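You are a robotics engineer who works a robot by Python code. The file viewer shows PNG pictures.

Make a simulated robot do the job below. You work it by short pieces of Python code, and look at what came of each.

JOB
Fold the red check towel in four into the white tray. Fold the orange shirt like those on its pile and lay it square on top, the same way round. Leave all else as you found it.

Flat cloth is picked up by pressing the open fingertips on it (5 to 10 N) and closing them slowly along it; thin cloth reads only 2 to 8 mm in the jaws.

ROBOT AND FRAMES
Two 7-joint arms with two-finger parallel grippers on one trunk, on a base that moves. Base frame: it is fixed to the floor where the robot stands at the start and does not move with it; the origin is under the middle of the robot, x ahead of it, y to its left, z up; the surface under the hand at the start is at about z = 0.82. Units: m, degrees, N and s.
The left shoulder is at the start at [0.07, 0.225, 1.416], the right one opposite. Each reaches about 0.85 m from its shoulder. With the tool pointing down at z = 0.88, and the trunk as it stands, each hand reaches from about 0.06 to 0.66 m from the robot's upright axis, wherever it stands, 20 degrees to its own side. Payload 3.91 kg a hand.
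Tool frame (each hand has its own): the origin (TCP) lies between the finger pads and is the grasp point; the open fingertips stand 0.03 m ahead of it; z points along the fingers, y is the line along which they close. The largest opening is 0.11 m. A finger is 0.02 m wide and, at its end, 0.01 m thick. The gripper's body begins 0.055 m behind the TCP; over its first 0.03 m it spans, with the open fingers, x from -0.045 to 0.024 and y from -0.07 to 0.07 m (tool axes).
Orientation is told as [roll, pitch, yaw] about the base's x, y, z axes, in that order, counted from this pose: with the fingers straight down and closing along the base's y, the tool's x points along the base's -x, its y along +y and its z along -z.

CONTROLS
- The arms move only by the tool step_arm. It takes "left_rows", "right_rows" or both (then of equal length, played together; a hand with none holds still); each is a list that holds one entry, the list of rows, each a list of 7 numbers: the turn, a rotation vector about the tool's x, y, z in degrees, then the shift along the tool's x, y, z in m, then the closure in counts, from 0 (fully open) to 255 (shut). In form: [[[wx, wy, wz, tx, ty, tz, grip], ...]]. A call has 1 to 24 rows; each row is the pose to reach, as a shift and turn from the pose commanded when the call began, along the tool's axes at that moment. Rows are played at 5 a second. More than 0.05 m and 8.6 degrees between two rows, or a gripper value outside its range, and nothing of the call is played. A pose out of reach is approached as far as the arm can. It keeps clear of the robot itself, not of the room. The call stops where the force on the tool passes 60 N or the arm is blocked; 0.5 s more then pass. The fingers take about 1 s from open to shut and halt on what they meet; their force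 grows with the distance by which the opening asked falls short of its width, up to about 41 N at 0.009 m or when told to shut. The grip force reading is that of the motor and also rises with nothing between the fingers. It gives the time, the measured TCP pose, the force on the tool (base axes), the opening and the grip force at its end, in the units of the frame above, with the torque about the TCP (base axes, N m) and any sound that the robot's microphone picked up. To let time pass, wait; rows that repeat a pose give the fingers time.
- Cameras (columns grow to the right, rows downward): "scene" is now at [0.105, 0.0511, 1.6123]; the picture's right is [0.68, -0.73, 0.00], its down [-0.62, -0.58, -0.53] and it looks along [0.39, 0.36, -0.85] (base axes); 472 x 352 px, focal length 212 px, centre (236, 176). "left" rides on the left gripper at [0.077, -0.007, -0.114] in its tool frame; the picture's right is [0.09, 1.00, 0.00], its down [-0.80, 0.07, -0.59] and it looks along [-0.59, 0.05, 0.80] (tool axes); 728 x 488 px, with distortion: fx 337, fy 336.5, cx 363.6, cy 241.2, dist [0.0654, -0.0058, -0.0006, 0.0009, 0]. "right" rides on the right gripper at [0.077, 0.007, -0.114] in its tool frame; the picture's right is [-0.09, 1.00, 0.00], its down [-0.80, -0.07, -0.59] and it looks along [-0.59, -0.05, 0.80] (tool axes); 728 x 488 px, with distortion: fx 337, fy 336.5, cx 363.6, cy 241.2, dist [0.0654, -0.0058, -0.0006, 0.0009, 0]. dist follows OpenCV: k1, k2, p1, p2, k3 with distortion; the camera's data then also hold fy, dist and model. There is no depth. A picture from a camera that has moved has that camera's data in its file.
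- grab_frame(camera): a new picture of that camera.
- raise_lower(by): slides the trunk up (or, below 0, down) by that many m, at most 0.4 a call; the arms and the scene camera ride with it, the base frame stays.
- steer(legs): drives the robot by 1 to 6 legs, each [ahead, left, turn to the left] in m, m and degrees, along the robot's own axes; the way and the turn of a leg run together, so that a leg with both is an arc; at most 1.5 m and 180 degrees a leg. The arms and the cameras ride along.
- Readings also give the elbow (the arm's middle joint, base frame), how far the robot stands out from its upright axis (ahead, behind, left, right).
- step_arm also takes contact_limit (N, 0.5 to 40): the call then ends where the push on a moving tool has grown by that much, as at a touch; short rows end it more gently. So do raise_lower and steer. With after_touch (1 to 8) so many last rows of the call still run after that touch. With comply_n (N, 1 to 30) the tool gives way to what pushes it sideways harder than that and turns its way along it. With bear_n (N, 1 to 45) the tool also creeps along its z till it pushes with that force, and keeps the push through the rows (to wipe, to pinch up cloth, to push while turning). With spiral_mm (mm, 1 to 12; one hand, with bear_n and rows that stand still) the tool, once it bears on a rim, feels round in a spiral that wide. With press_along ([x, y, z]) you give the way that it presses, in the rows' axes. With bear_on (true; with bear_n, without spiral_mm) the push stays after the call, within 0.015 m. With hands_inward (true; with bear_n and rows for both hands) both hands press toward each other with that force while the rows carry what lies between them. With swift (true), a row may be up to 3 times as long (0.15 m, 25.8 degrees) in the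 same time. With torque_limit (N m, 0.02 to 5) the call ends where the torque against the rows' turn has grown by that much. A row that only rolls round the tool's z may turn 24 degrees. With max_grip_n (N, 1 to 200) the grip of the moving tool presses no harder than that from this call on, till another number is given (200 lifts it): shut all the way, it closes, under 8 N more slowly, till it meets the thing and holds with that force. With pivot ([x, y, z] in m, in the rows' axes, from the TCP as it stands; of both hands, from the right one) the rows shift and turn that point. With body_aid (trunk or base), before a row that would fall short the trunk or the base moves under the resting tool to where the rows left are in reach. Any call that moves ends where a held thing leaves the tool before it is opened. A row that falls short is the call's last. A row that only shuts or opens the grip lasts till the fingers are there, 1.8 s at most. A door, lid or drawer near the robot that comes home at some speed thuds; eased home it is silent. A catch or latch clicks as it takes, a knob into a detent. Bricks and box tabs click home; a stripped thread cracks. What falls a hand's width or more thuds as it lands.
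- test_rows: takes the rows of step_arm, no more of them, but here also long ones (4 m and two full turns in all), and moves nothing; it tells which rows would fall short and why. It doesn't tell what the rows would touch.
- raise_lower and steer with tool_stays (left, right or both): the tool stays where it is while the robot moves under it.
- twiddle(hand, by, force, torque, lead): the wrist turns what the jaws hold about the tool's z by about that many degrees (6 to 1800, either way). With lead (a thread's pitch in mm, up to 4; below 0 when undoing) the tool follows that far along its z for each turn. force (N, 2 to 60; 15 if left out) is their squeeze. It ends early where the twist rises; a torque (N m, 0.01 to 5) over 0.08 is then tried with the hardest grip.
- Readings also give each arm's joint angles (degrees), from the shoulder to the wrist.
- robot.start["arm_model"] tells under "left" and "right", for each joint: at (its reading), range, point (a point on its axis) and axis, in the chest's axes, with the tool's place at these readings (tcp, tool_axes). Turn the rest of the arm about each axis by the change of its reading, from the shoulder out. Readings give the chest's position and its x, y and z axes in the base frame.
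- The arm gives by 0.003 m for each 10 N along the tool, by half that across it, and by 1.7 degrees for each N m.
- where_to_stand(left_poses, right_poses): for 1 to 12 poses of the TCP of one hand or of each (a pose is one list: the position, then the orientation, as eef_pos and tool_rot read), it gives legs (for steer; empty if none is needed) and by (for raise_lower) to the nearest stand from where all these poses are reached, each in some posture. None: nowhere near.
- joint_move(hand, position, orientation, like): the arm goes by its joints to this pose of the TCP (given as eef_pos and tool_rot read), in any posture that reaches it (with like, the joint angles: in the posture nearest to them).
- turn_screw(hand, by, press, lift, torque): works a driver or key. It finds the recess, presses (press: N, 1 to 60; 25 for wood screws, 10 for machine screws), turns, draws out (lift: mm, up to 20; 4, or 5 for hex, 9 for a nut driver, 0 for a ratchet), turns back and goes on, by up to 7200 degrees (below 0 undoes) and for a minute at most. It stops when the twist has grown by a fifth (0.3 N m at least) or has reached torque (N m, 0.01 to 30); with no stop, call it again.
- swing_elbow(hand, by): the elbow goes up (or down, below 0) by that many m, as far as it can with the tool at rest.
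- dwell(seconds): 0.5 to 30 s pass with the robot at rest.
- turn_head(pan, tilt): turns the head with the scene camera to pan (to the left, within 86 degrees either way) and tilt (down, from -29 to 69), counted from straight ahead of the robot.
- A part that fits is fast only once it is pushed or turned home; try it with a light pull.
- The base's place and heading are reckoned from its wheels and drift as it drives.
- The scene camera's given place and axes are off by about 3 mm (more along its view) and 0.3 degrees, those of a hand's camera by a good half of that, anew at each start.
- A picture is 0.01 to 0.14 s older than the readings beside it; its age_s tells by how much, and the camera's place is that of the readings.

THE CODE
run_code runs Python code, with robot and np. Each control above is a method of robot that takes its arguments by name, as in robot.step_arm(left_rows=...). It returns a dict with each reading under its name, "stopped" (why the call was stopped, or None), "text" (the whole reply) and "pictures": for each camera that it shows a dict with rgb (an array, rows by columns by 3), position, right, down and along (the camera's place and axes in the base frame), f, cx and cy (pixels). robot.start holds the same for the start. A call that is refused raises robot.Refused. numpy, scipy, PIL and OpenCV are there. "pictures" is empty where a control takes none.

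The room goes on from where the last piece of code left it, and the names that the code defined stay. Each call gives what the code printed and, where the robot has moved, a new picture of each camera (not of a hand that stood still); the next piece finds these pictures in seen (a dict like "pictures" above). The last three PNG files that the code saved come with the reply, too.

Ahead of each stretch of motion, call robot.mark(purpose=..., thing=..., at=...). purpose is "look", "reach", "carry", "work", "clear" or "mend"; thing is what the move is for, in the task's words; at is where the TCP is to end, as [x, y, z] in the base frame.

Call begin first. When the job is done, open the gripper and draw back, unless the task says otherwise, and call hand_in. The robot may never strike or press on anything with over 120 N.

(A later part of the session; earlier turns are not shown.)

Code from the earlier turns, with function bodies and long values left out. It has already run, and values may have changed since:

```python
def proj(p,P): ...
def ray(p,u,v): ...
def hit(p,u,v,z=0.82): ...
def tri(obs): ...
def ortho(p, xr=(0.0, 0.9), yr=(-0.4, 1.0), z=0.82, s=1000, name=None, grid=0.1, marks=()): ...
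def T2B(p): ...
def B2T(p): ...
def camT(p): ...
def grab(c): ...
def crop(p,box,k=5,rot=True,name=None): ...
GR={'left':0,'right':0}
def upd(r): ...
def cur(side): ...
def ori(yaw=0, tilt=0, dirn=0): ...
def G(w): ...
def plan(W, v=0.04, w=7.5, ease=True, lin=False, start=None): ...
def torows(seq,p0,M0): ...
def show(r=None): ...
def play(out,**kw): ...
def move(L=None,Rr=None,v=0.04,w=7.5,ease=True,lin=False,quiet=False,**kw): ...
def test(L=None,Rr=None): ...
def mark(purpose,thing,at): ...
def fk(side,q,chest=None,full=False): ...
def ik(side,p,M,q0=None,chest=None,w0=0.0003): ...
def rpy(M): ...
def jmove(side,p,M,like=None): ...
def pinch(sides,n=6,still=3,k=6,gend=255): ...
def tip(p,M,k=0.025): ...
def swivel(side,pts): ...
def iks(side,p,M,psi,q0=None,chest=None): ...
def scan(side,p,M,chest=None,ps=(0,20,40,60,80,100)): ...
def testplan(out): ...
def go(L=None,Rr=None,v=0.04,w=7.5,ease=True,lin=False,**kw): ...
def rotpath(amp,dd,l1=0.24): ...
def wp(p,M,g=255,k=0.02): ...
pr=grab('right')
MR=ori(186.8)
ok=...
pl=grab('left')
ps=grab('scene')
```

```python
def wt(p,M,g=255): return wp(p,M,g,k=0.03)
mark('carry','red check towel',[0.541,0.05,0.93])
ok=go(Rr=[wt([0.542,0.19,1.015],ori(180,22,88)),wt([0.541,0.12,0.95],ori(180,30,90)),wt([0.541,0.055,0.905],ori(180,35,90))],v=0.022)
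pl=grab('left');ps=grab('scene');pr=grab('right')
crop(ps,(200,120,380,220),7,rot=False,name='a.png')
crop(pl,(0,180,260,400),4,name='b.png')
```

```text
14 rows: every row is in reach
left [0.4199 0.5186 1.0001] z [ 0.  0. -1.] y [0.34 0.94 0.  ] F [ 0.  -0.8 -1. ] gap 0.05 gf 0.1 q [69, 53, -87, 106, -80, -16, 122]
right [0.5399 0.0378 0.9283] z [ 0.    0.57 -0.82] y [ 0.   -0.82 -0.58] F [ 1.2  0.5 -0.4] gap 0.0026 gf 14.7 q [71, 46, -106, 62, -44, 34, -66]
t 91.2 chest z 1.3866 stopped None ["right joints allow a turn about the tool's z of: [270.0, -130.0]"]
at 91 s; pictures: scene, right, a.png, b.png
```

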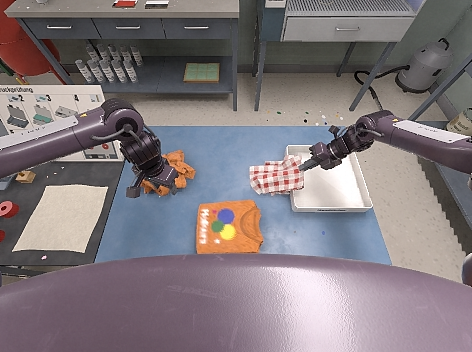

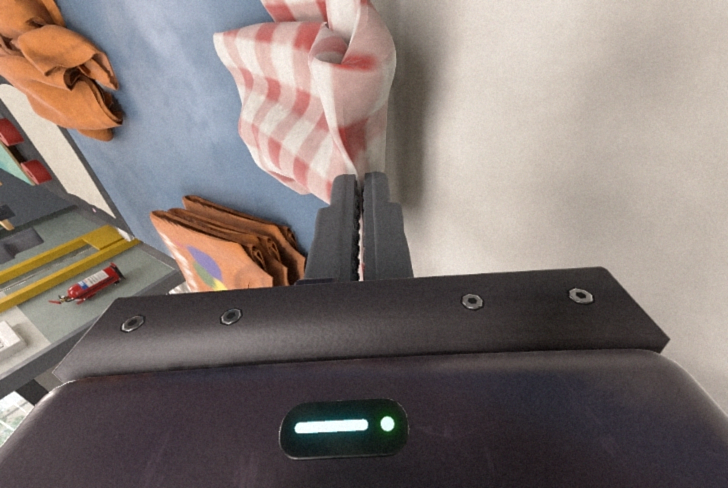

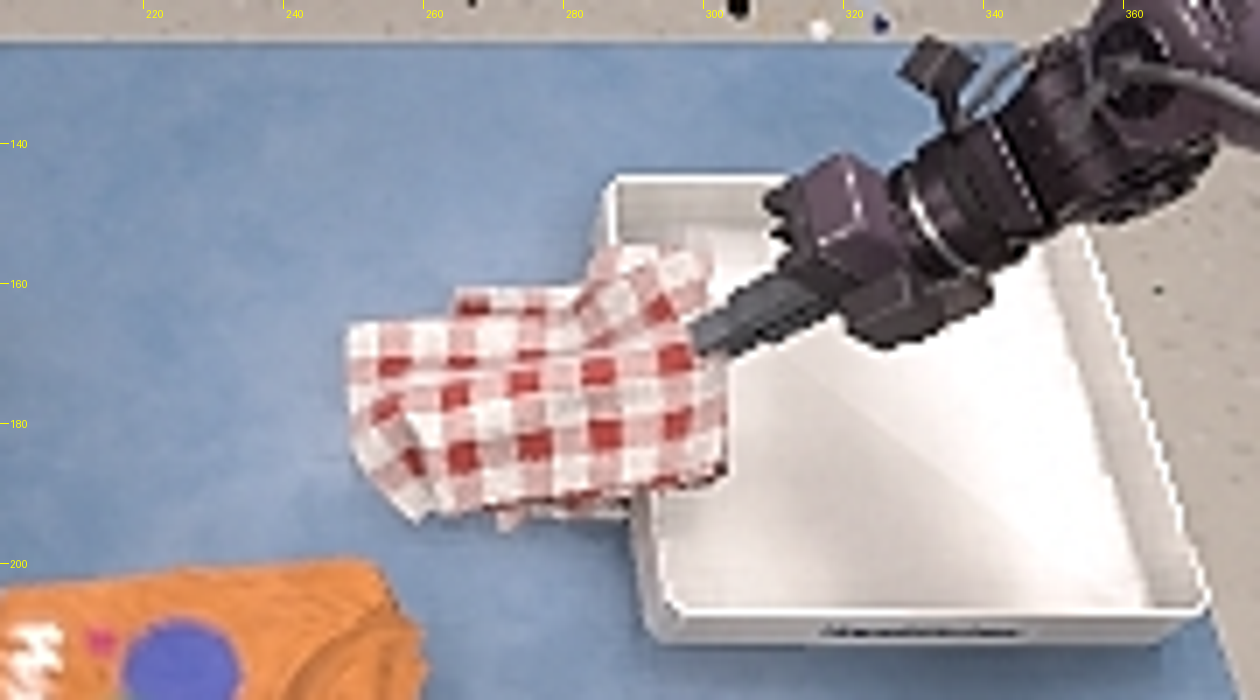

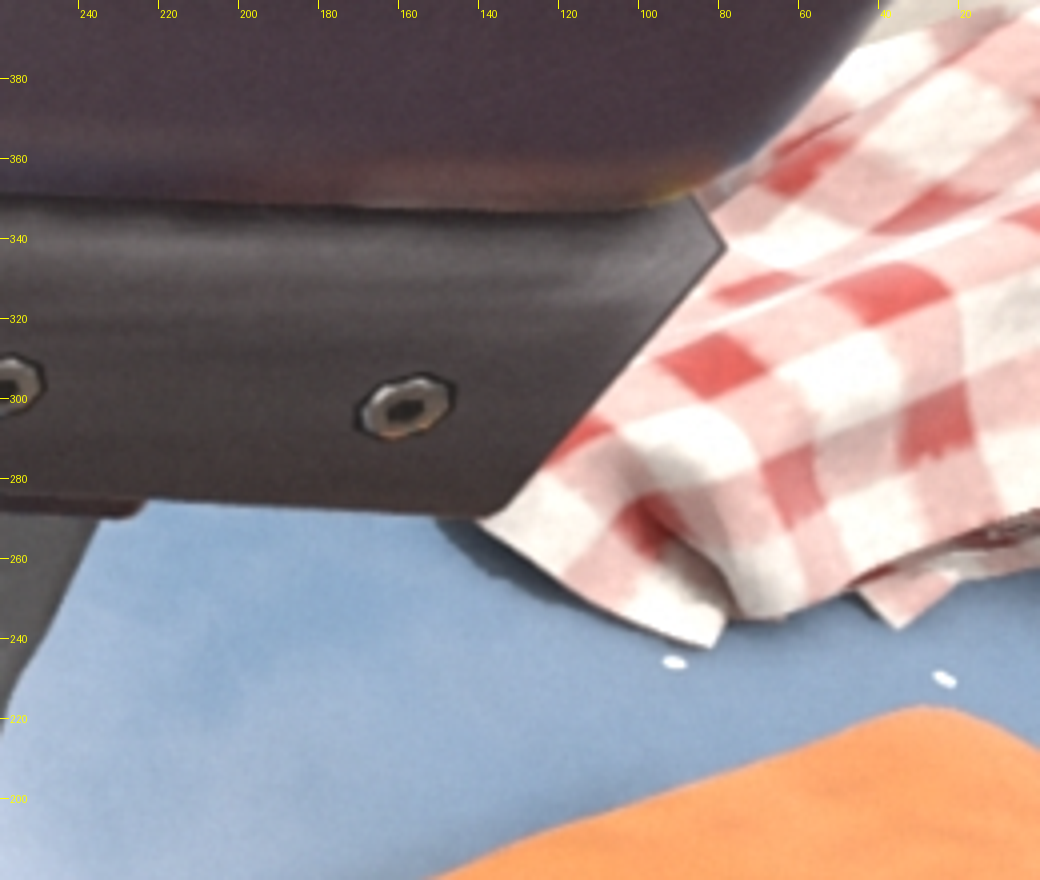

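```python
mark('carry','red check towel',[0.541,-0.12,0.88])
ok=go(Rr=[wt([0.541,0.01,0.875],ori(180,35,90)),wt([0.541,-0.04,0.858],ori(180,33,90)),wt([0.541,-0.085,0.852],ori(180,27,90))],v=0.018)
pl=grab('left');ps=grab('scene');pr=grab('right')
crop(ps,(240,130,380,220),9,rot=False,name='a.png')
```

```text
10 rows: every row is in reach
left [0.4199 0.5183 1.0001] z [ 0.  0. -1.] y [0.34 0.94 0.  ] F [ 0.6 -0.5 -1.5] gap 0.05 gf 0.0 q [69, 53, -87, 106, -80, -16, 122]
right [ 0.5412 -0.098   0.8791] z [-0.    0.46 -0.89] y [-0.   -0.89 -0.46] F [ 1.4 -0.9  0. ] gap 0.0026 gf 14.8 q [68, 38, -121, 33, -41, 50, -76]
t 94.4 chest z 1.3866 stopped None ["right joints allow a turn about the tool's z of: [260.0, -120.0]"]
at 95 s; pictures: scene, right, a.png
```

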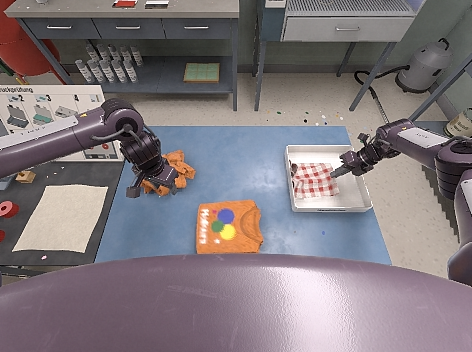

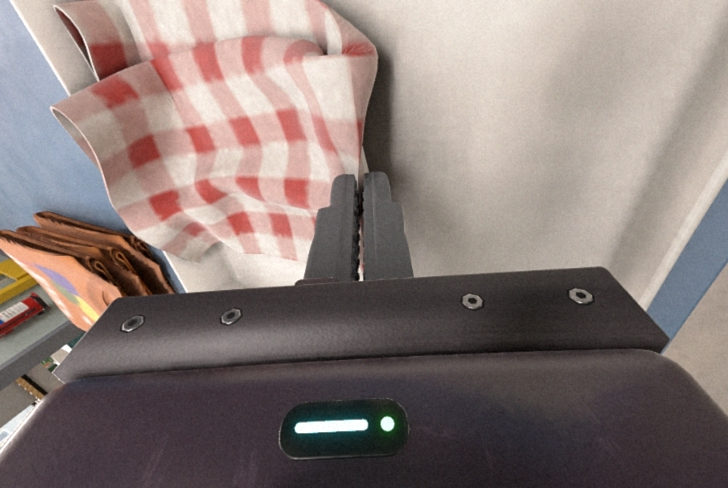

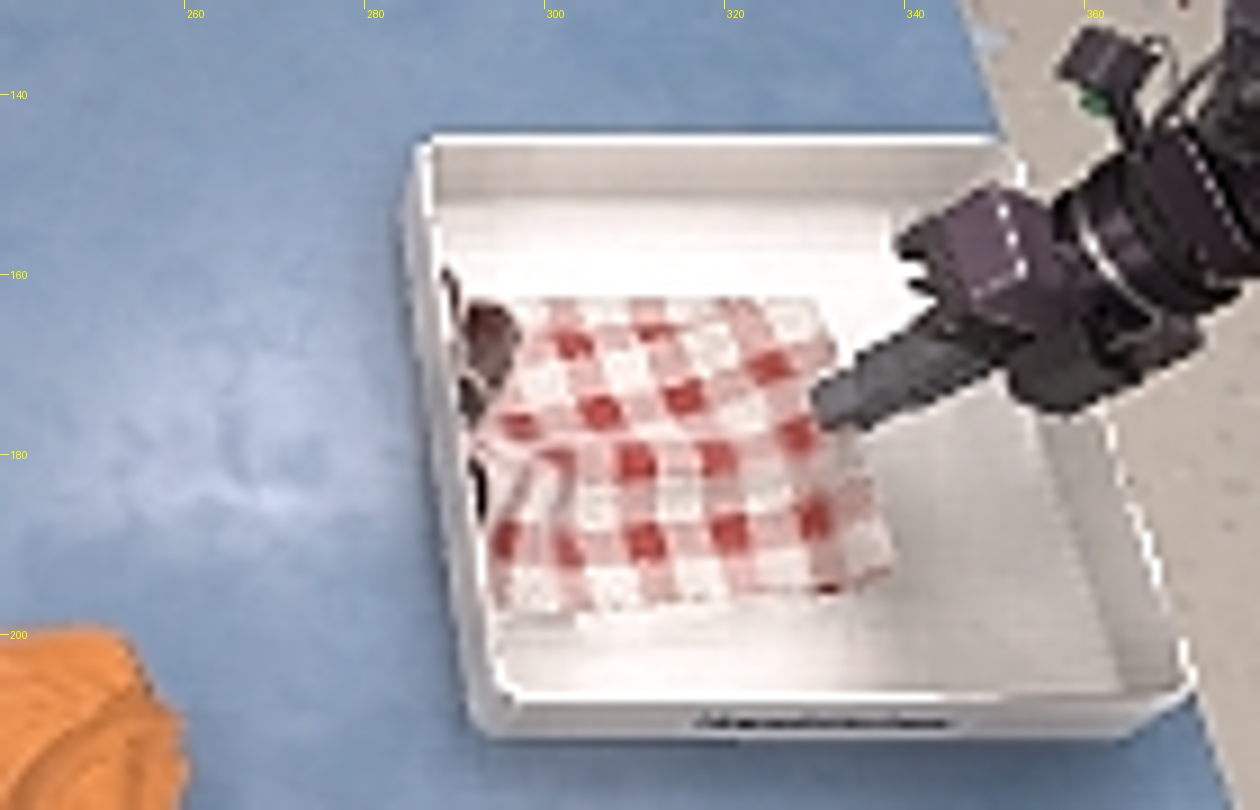

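```python
mark('carry','red check towel',[0.541,-0.148,0.868])
ok=go(Rr=[wt([0.541,-0.12,0.846],ori(180,17,90)),wt([0.541,-0.147,0.838],ori(180,8,90))],v=0.014,w=5)
ps=grab('scene');pr=grab('right')
crop(ps,(240,130,380,220),9,rot=False,name='a.png')
```

```text
6 rows: every row is in reach
left [0.4199 0.5185 1.0001] z [ 0.  0. -1.] y [0.34 0.94 0.  ] F [ 0.4 -0.4 -1.2] gap 0.05 gf 0.1 q [69, 53, -87, 106, -80, -16, 122]
right [ 0.5406 -0.151   0.8679] z [ 0.    0.14 -0.99] y [-0.01 -0.99 -0.14] F [0.3 0.8 0.5] gap 0.0026 gf 15.5 q [71, 39, -124, 38, -44, 32, -75]
t 96.2 chest z 1.3866 stopped None ["right joints allow a turn about the tool's z of: [280.0, -110.0]"]
at 96 s; pictures: scene, right, a.png
```

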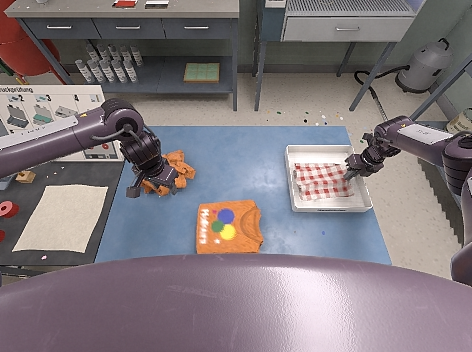

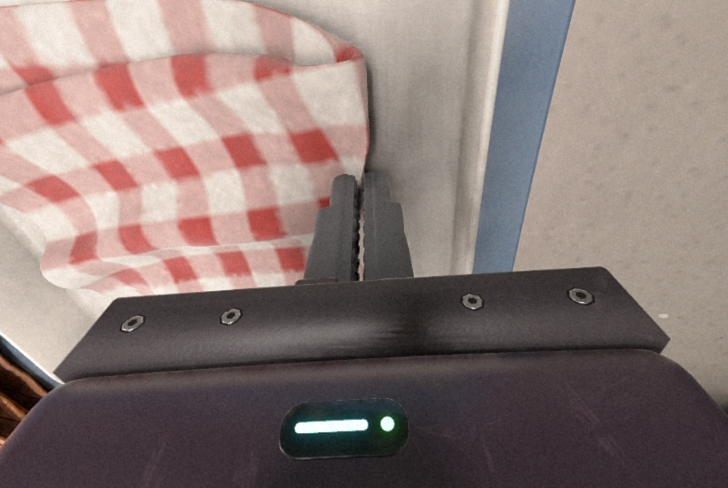

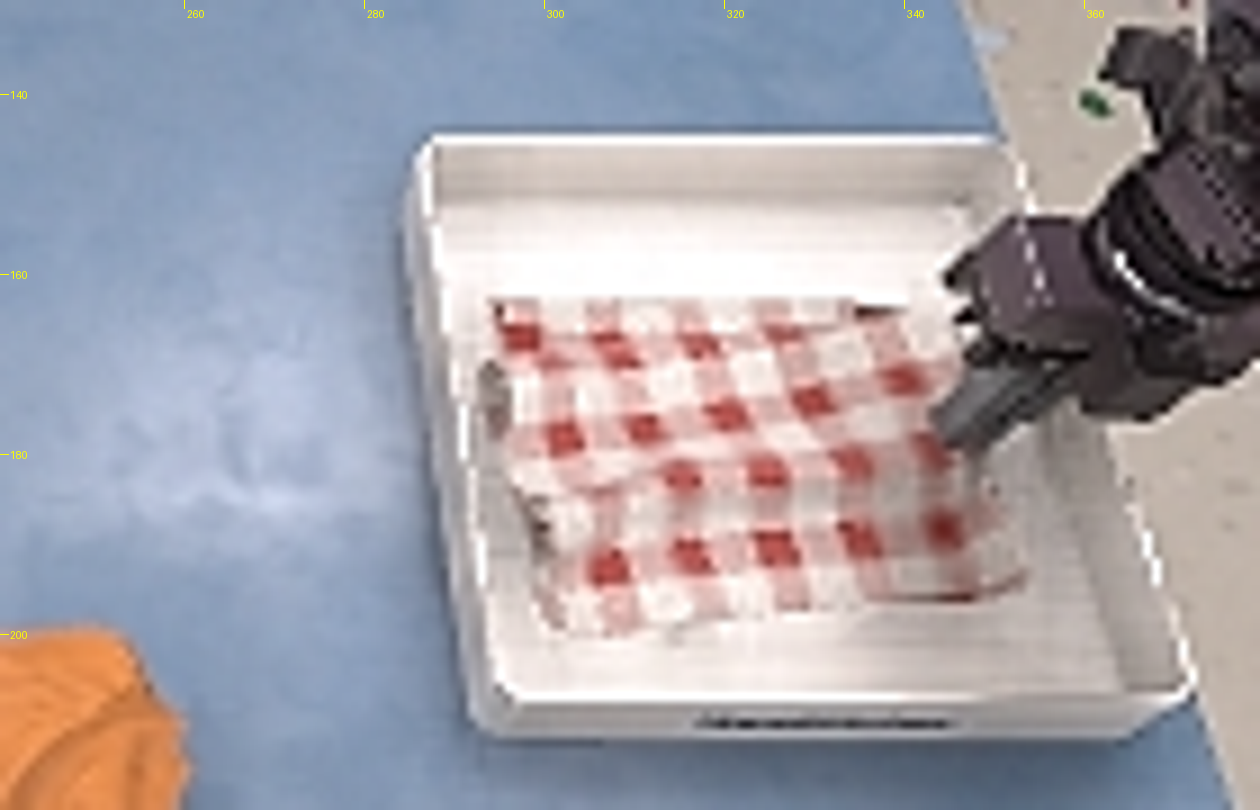

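```python
p,M=cur('right')
mark('clear','red check towel',[0.55,-0.05,0.99])
r=upd(robot.step_arm(right_rows=[[[0,0,0,0,0,0,G(0.02)]]*2]));GR['right']=G(0.02)
ok=go(Rr=[(p-0.035*M[:,2],M,G(0.022)),([0.55,-0.12,0.95],ori(180,0),G(0.03)),([0.56,-0.04,0.995],ori(180,0),G(0.09))],v=0.03)
ps=grab('scene');pr=grab('right');PR10,PS10=pr,ps
ortho(pr,xr=(0.38,0.70),yr=(-0.22,0.12),s=3400,z=0.83,name='a.png',grid=0.05)
crop(ps,(240,130,380,220),9,rot=False,name='b.png')
```

```text
8 rows: every row is in reach
left [0.42   0.5187 1.    ] z [ 0.  0. -1.] y [0.34 0.94 0.  ] F [ 0.2  0.3 -2.1] gap 0.05 gf 0.1 q [69, 53, -87, 106, -80, -16, 122]
right [ 0.5597 -0.0405  0.9954] z [-0.  0. -1.] y [ 0. -1. -0.] F [-1.7 -0.7 -0.8] gap 0.0899 gf 0.0 q [91, 43, -119, 70, -64, 10, -61]
t 99.8 chest z 1.3866 stopped None ["right joints allow a turn about the tool's z of: [240.0, -120.0]"]
at 100 s; pictures: scene, right, a.png, b.png
```

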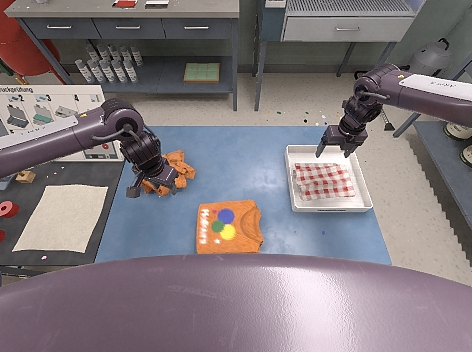

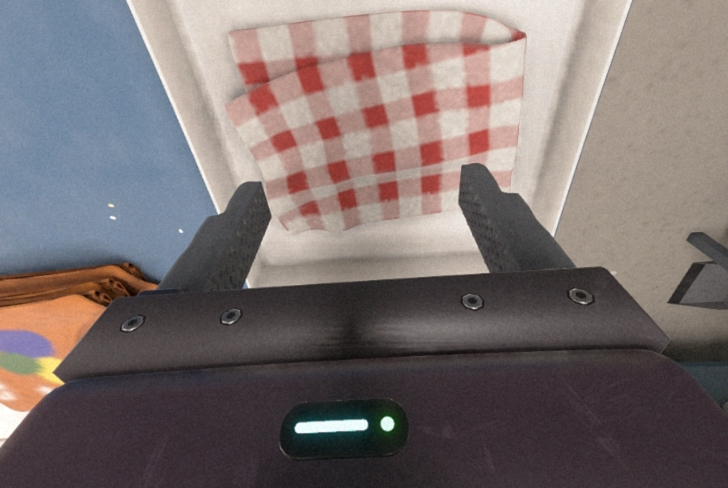

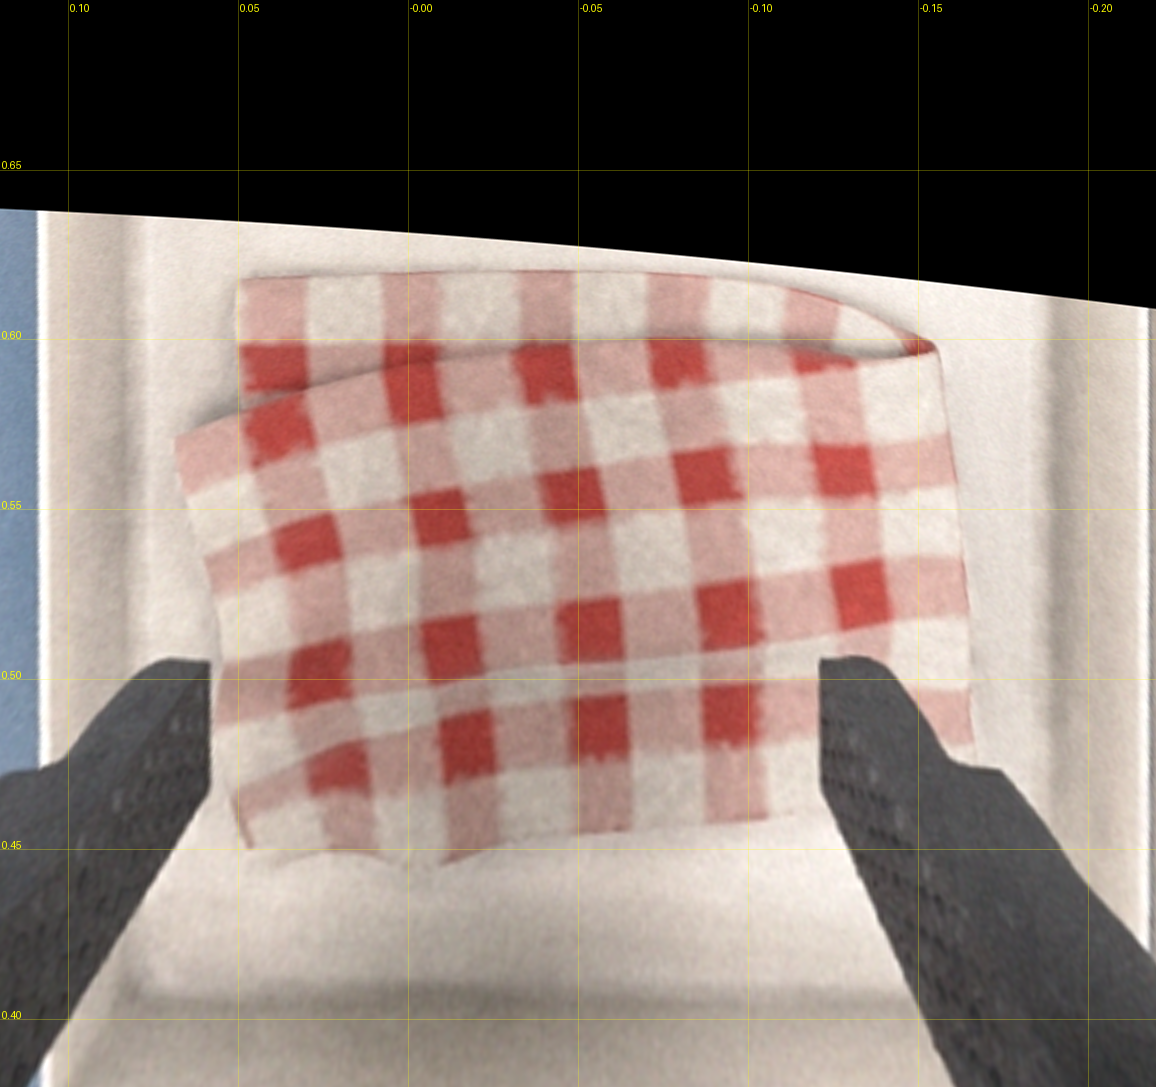

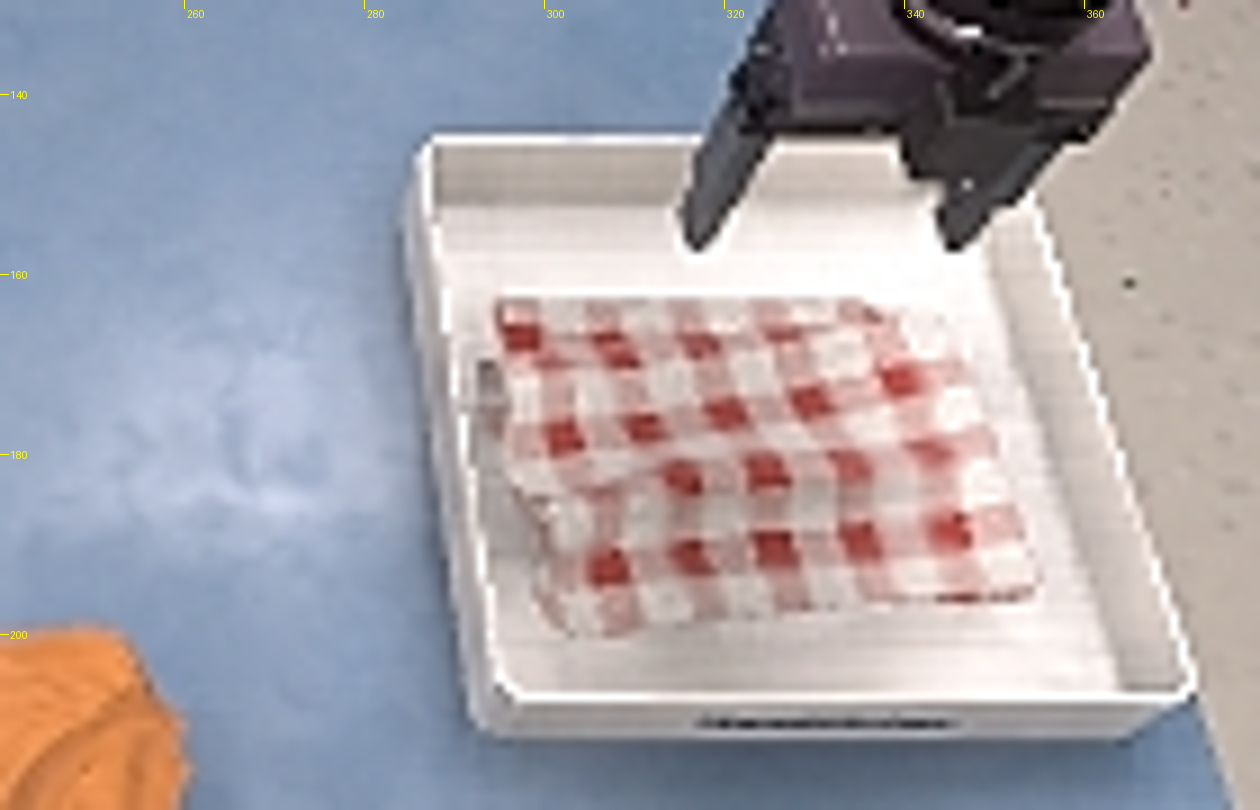

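```python
crop(pr,(215,10,400,250),5,rot=False,name='a.png')
crop(pr,(255,160,395,250),10,rot=False,name='b.png')
crop(ps,(285,155,335,210),20,rot=False,name='c.png')
print('top far corner',tri([(pr,226,105),(ps,292.5,170)]))
print('low far corner',tri([(pr,229,32),(ps,294.5,163)]))
print('top near corner',tri([(pr,298,232),(ps,302,200)]))
print('ridge red',tri([(pr,298,183),(ps,305,184)]))
```

```text
top far corner (array([0.57498284, 0.06482255, 0.84001226]), [array([-2.8, -1.6]), array([0.4, 0.3])])
low far corner (array([0.61773336, 0.04958403, 0.82872042]), [array([-0.7, -0.5]), array([0.1, 0.1])])
top near corner (array([0.44771215, 0.03996315, 0.8275086 ]), [array([-3.4, -1.4]), array([0.9, 0.4])])
ridge red (array([0.50905676, 0.02411107, 0.84324432]), [array([-3.1, -1.4]), array([0.7, 0.3])])
at 100 s; pictures: a.png, b.png, c.png
```

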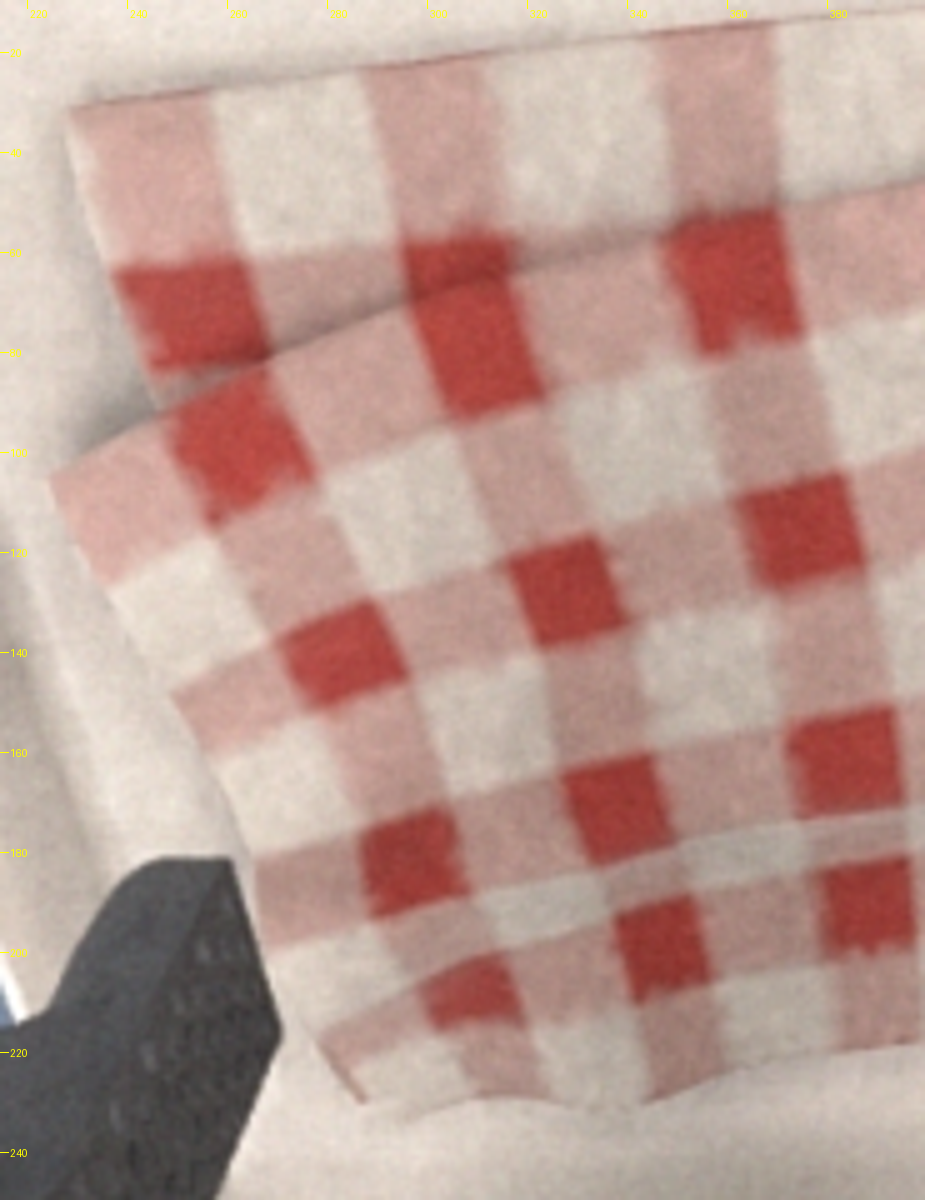

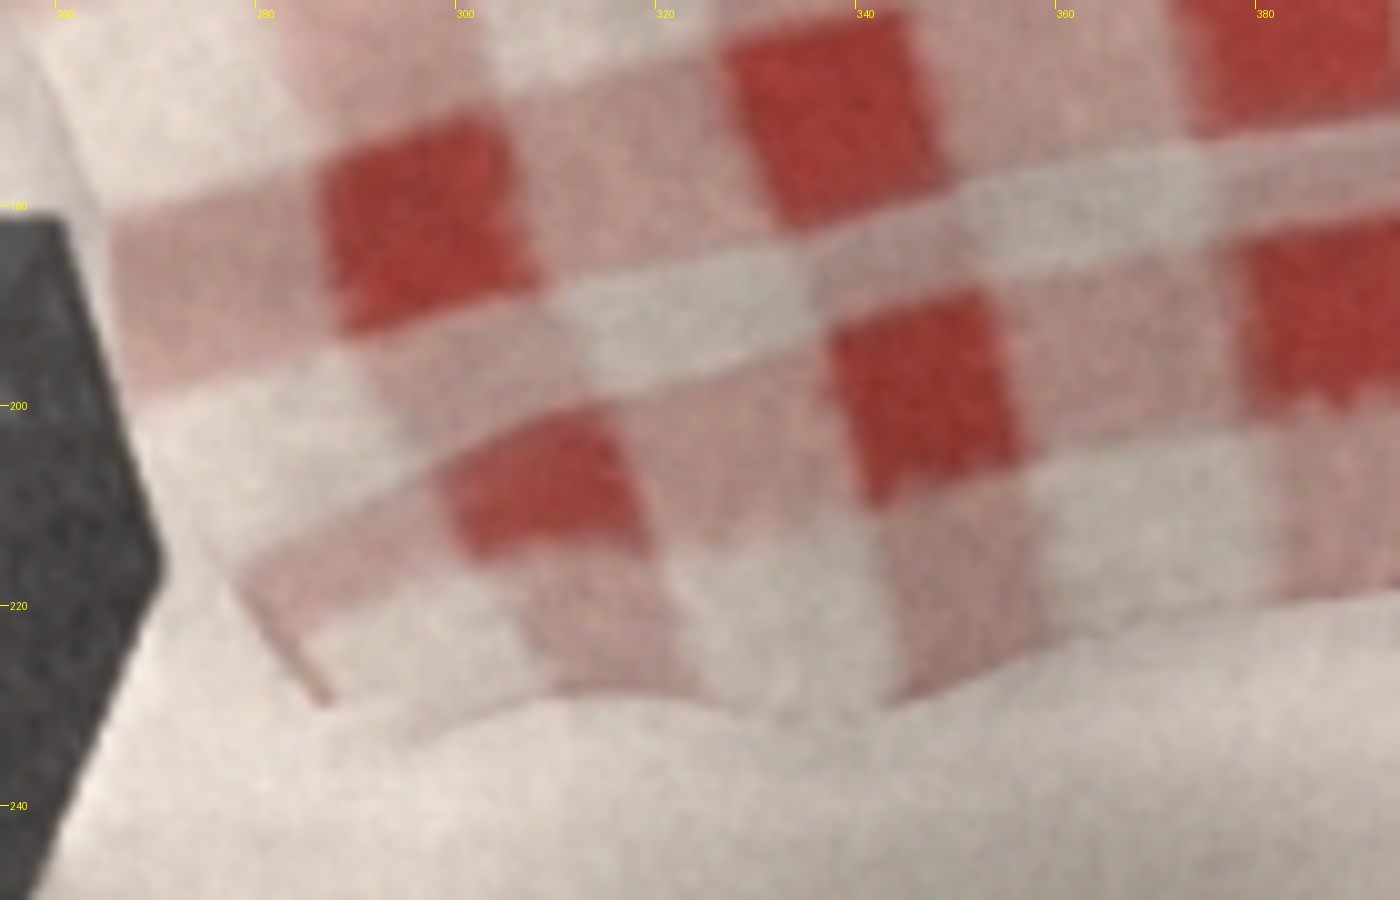

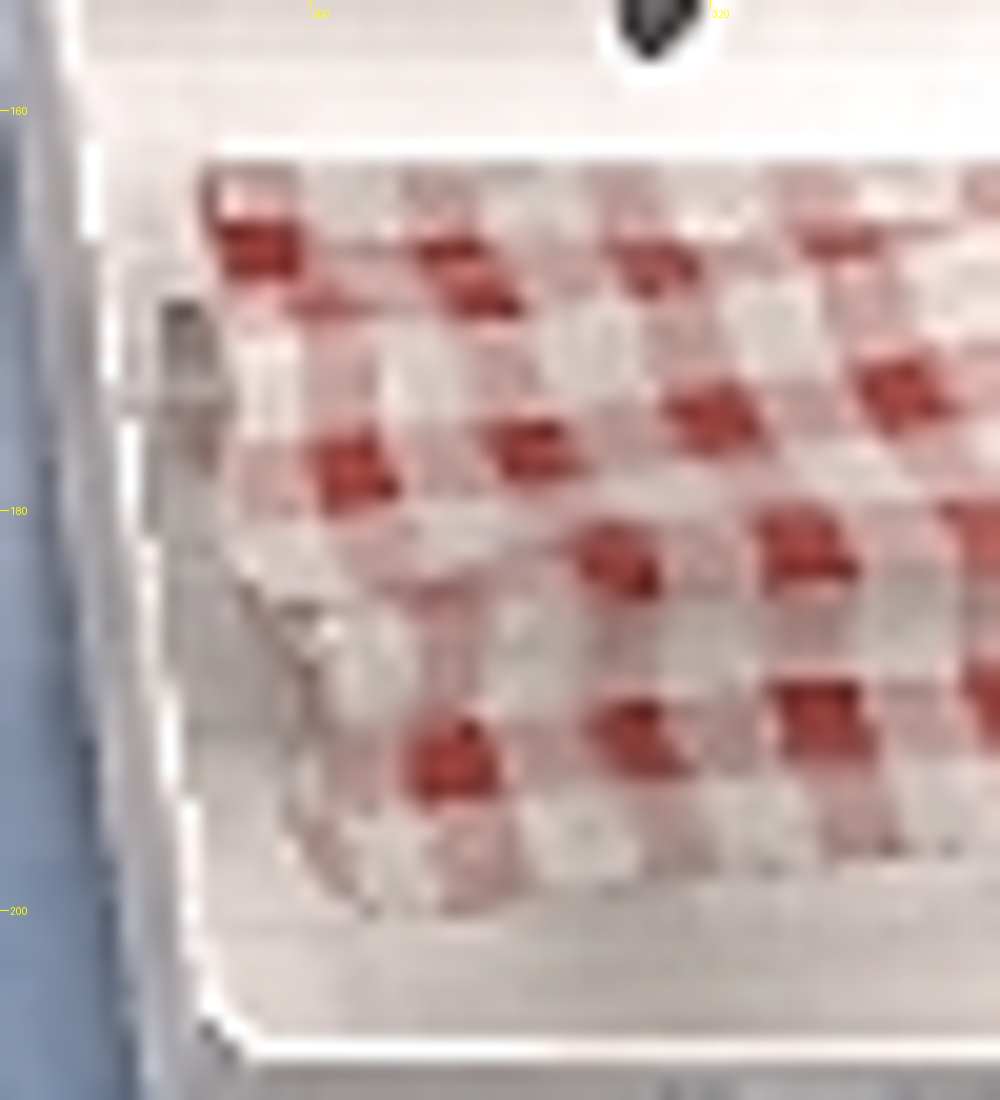

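```python
mark('mend','red check towel',[0.573,0.059,0.861])
MR=ori(96)
ok=go(Rr=[([0.568,0.03,0.95],ori(125),G(0.045)),([0.572,0.058,0.90],MR,G(0.036))],v=0.035)
pr=grab('right');PR11=pr
ortho(pr,xr=(0.44,0.66),yr=(-0.04,0.12),s=5000,z=0.835,name='a.png',grid=0.02)
print(proj(pr,[0.575,0.0648,0.84]))
```

```text
13 rows: every row is in reach
left [0.4198 0.5191 0.9999] z [ 0.  0. -1.] y [0.34 0.94 0.  ] F [ 0.1 -1.2 -1.7] gap 0.05 gf 0.0 q [69, 53, -87, 107, -80, -17, 122]
right [0.5724 0.0583 0.8995] z [-0. -0. -1.] y [-0.99 -0.11  0.  ] F [ 1.1 -1.1  1.1] gap 0.0359 gf 0.2 q [70, 27, -99, 51, -65, -3, 20]
t 103.0 chest z 1.3866 stopped None ["right joints allow a turn about the tool's z of: [350.0, -220.0]"]
[357.41993016 176.77909346]
at 103 s; pictures: scene, right, a.png
```

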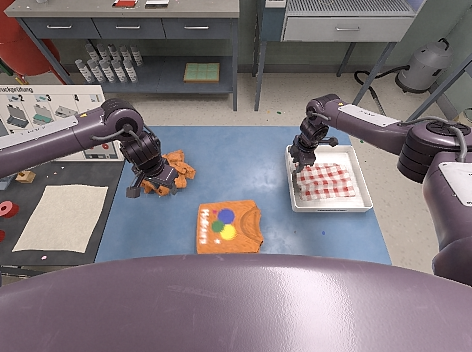

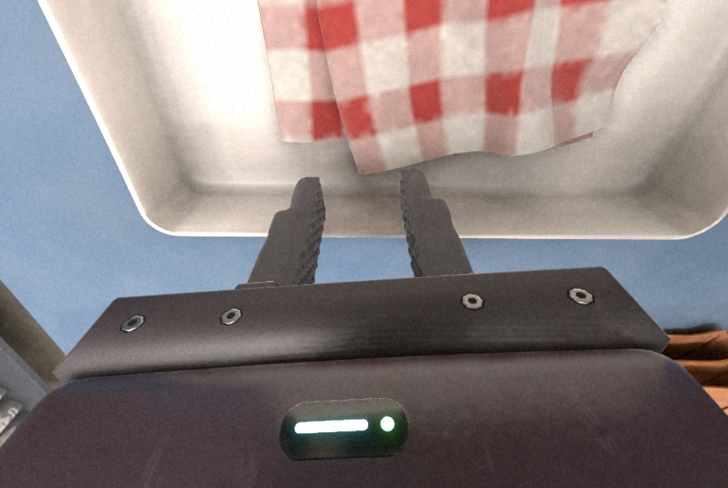

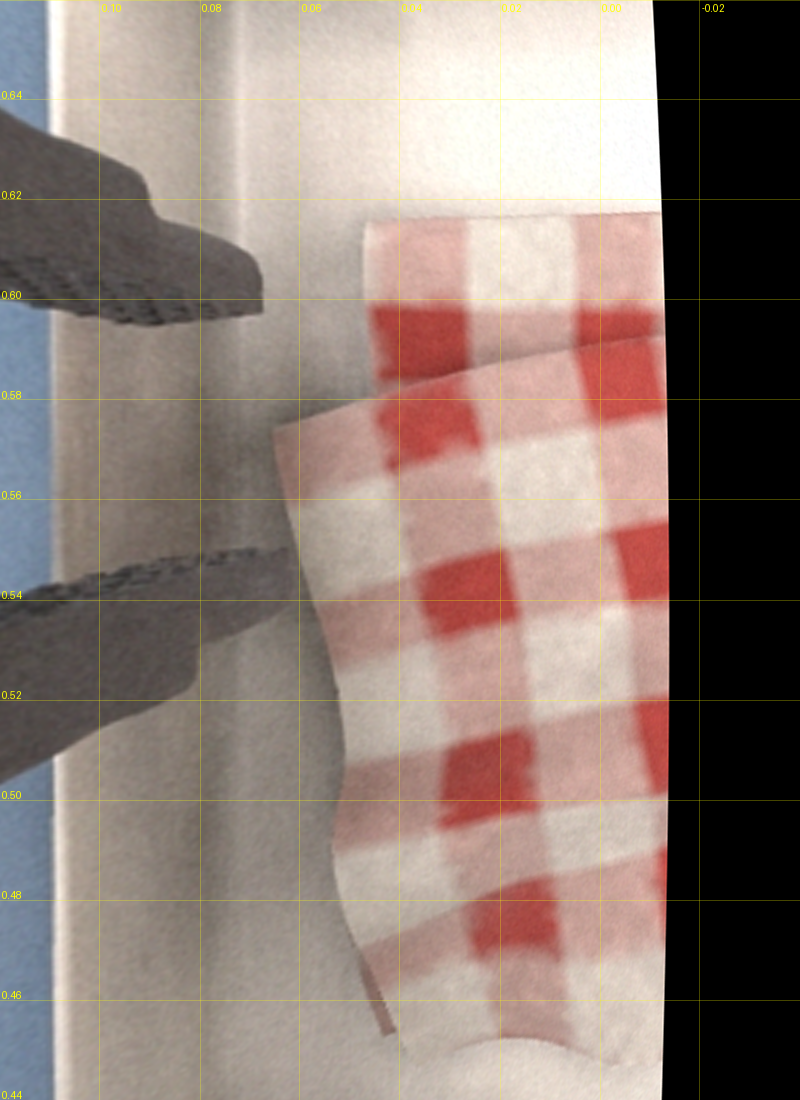

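```python
MR=ori(93)
mark('mend','red check towel',[0.569,0.057,0.858])
ok=go(Rr=[([0.569,0.057,0.875],MR,G(0.034)),([0.569,0.057,0.858],MR,G(0.034))],v=0.018)
r=upd(robot.step_arm(right_rows=[[[0,0,0,0,0,0,g] for g in(195,215,235,255,255)]]));GR['right']=255;show()
ok=go(Rr=[([0.580,0.055,0.876],MR,255)],v=0.012)
pr=grab('right')
ortho(pr,xr=(0.44,0.66),yr=(-0.04,0.12),s=5000,z=0.835,name='a.png',grid=0.02)
```

```text
4 rows: every row is in reach
left [0.4199 0.5193 0.9998] z [ 0.  0. -1.] y [0.34 0.94 0.  ] F [ 1.4 -0.6 -1.8] gap 0.05 gf 0.0 q [69, 53, -87, 106, -80, -16, 122]
right [0.5694 0.0575 0.8586] z [ 0. -0. -1.] y [-1.   -0.05 -0.  ] F [ 0.4 -1.1  3.1] gap 0.0318 gf 0.1 q [66, 23, -100, 43, -60, -2, 19]
t 104.5 chest z 1.3866 stopped None ["right joints allow a turn about the tool's z of: [340.0, -220.0]"]
left [0.4199 0.5193 0.9999] z [ 0.  0. -1.] y [0.34 0.94 0.  ] F [ 0.5 -1.4 -0.5] gap 0.05 gf 0.0 q [69, 53, -87, 106, -80, -16, 122]
right [0.5696 0.0574 0.8584] z [ 0. -0. -1.] y [-1.   -0.05 -0.  ] F [0.7 0.3 0.2] gap 0.003 gf 8.6 q [66, 23, -100, 43, -60, -2, 19]
t 115.8 chest z 1.3866 stopped None ["right joints allow a turn about the tool's z of: [340.0, -220.0]"]
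4 rows: every row is in reach
left [0.42   0.5192 0.9999] z [ 0.  0. -1.] y [0.34 0.94 0.  ] F [ 0.8 -1.2 -0.5] gap 0.05 gf 0.0 q [69, 53, -87, 107, -80, -17, 122]
right [0.5805 0.0549 0.8757] z [ 0. -0. -1.] y [-1.   -0.05 -0.  ] F [-1.3 -0.9 -1.4] gap 0.003 gf 8.4 q [68, 22, -99, 42, -62, -2, 19]
t 117.2 chest z 1.3866 stopped None ["right joints allow a turn about the tool's z of: [360.0, -220.0]"]
at 117 s; pictures: scene, right, a.png
```

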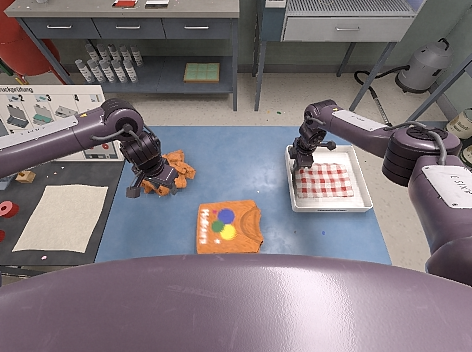

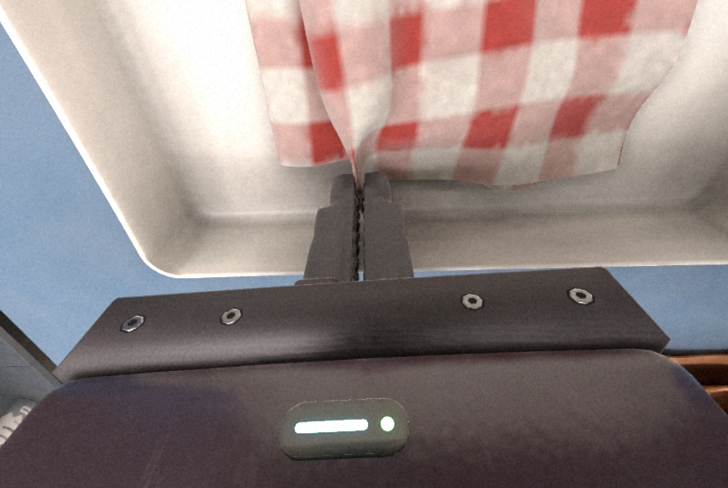

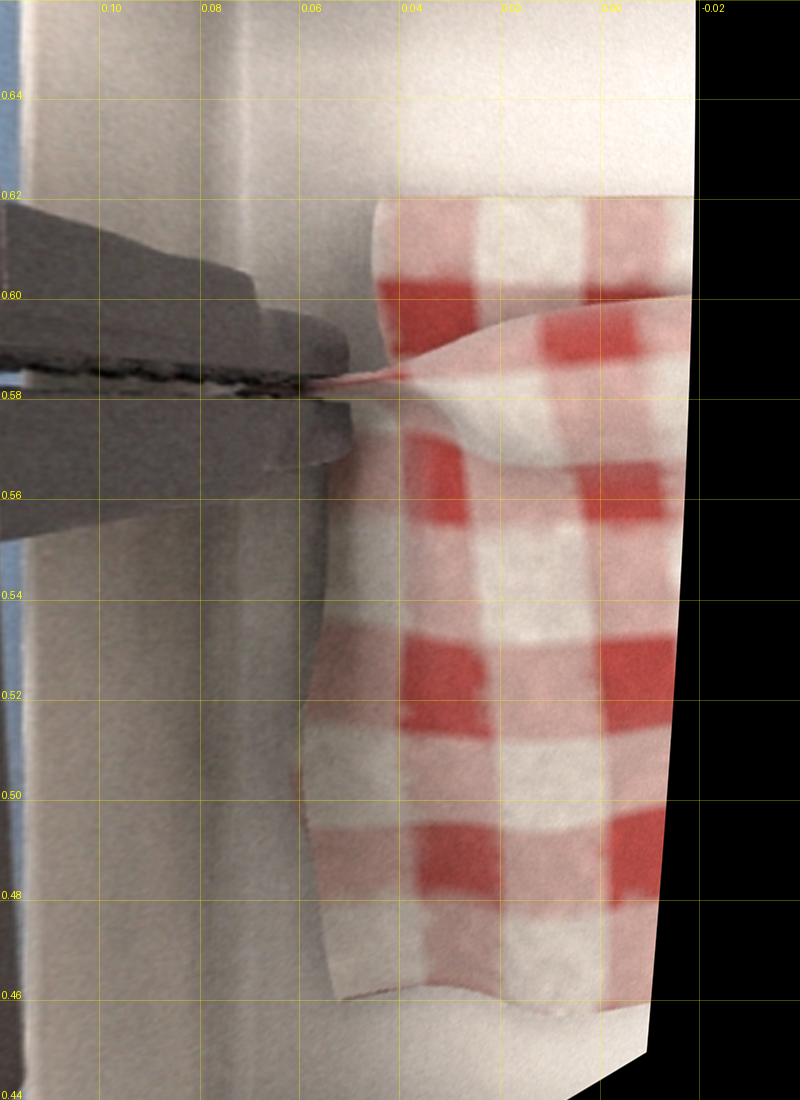

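```python
mark('mend','red check towel',[0.594,0.050,0.868])
ok=go(Rr=[([0.591,0.052,0.874],MR,255),([0.594,0.050,0.868],MR,255)],v=0.008)
mark('clear','red check towel',[0.54,0.0,1.0])
r=upd(robot.step_arm(right_rows=[[[0,0,0,0,0,0,G(0.03)]]]));GR['right']=G(0.03)
ok=go(Rr=[([0.598,0.05,0.905],MR,G(0.035)),([0.575,0.03,0.96],ori(80),G(0.06)),([0.52,0.0,1.0],ori(45),G(0.09))],v=0.035)
ps=grab('scene');pr=grab('right');PR12,PS12=pr,ps
ortho(pr,xr=(0.38,0.70),yr=(-0.22,0.12),s=3400,z=0.83,name='a.png',grid=0.05)
crop(ps,(240,130,380,220),9,rot=False,name='b.png')
```

```text
4 rows: every row is in reach
left [0.4199 0.5192 0.9999] z [ 0.  0. -1.] y [0.34 0.94 0.  ] F [ 0.5 -1.4 -0.6] gap 0.05 gf 0.1 q [69, 53, -87, 107, -80, -17, 122]
right [0.5928 0.0489 0.8684] z [ 0. -0. -1.] y [-1.   -0.05 -0.  ] F [ 0.1  0.1 -1. ] gap 0.003 gf 8.0 q [67, 18, -101, 33, -62, 2, 15]
t 119.2 chest z 1.3866 stopped None ["right joints allow a turn about the tool's z of: [360.0, -220.0]"]
10 rows: every row is in reach
left [0.4199 0.5187 1.    ] z [ 0.  0. -1.] y [0.34 0.94 0.  ] F [-0.2 -0.3 -1. ] gap 0.05 gf 0.0 q [69, 53, -86, 107, -80, -16, 122]
right [5.2020e-01 1.0000e-04 1.0006e+00] z [-0.  0. -1.] y [-0.71  0.71  0.  ] F [ 0.4 -0.9 -0.3] gap 0.0907 gf 0.1 q [76, 49, -91, 81, -77, -7, 76]
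t 123.3 chest z 1.3854 stopped None ["right joints allow a turn about the tool's z of: [100.0, -260.0]"]
at 123 s; pictures: scene, right, a.png, b.png
```

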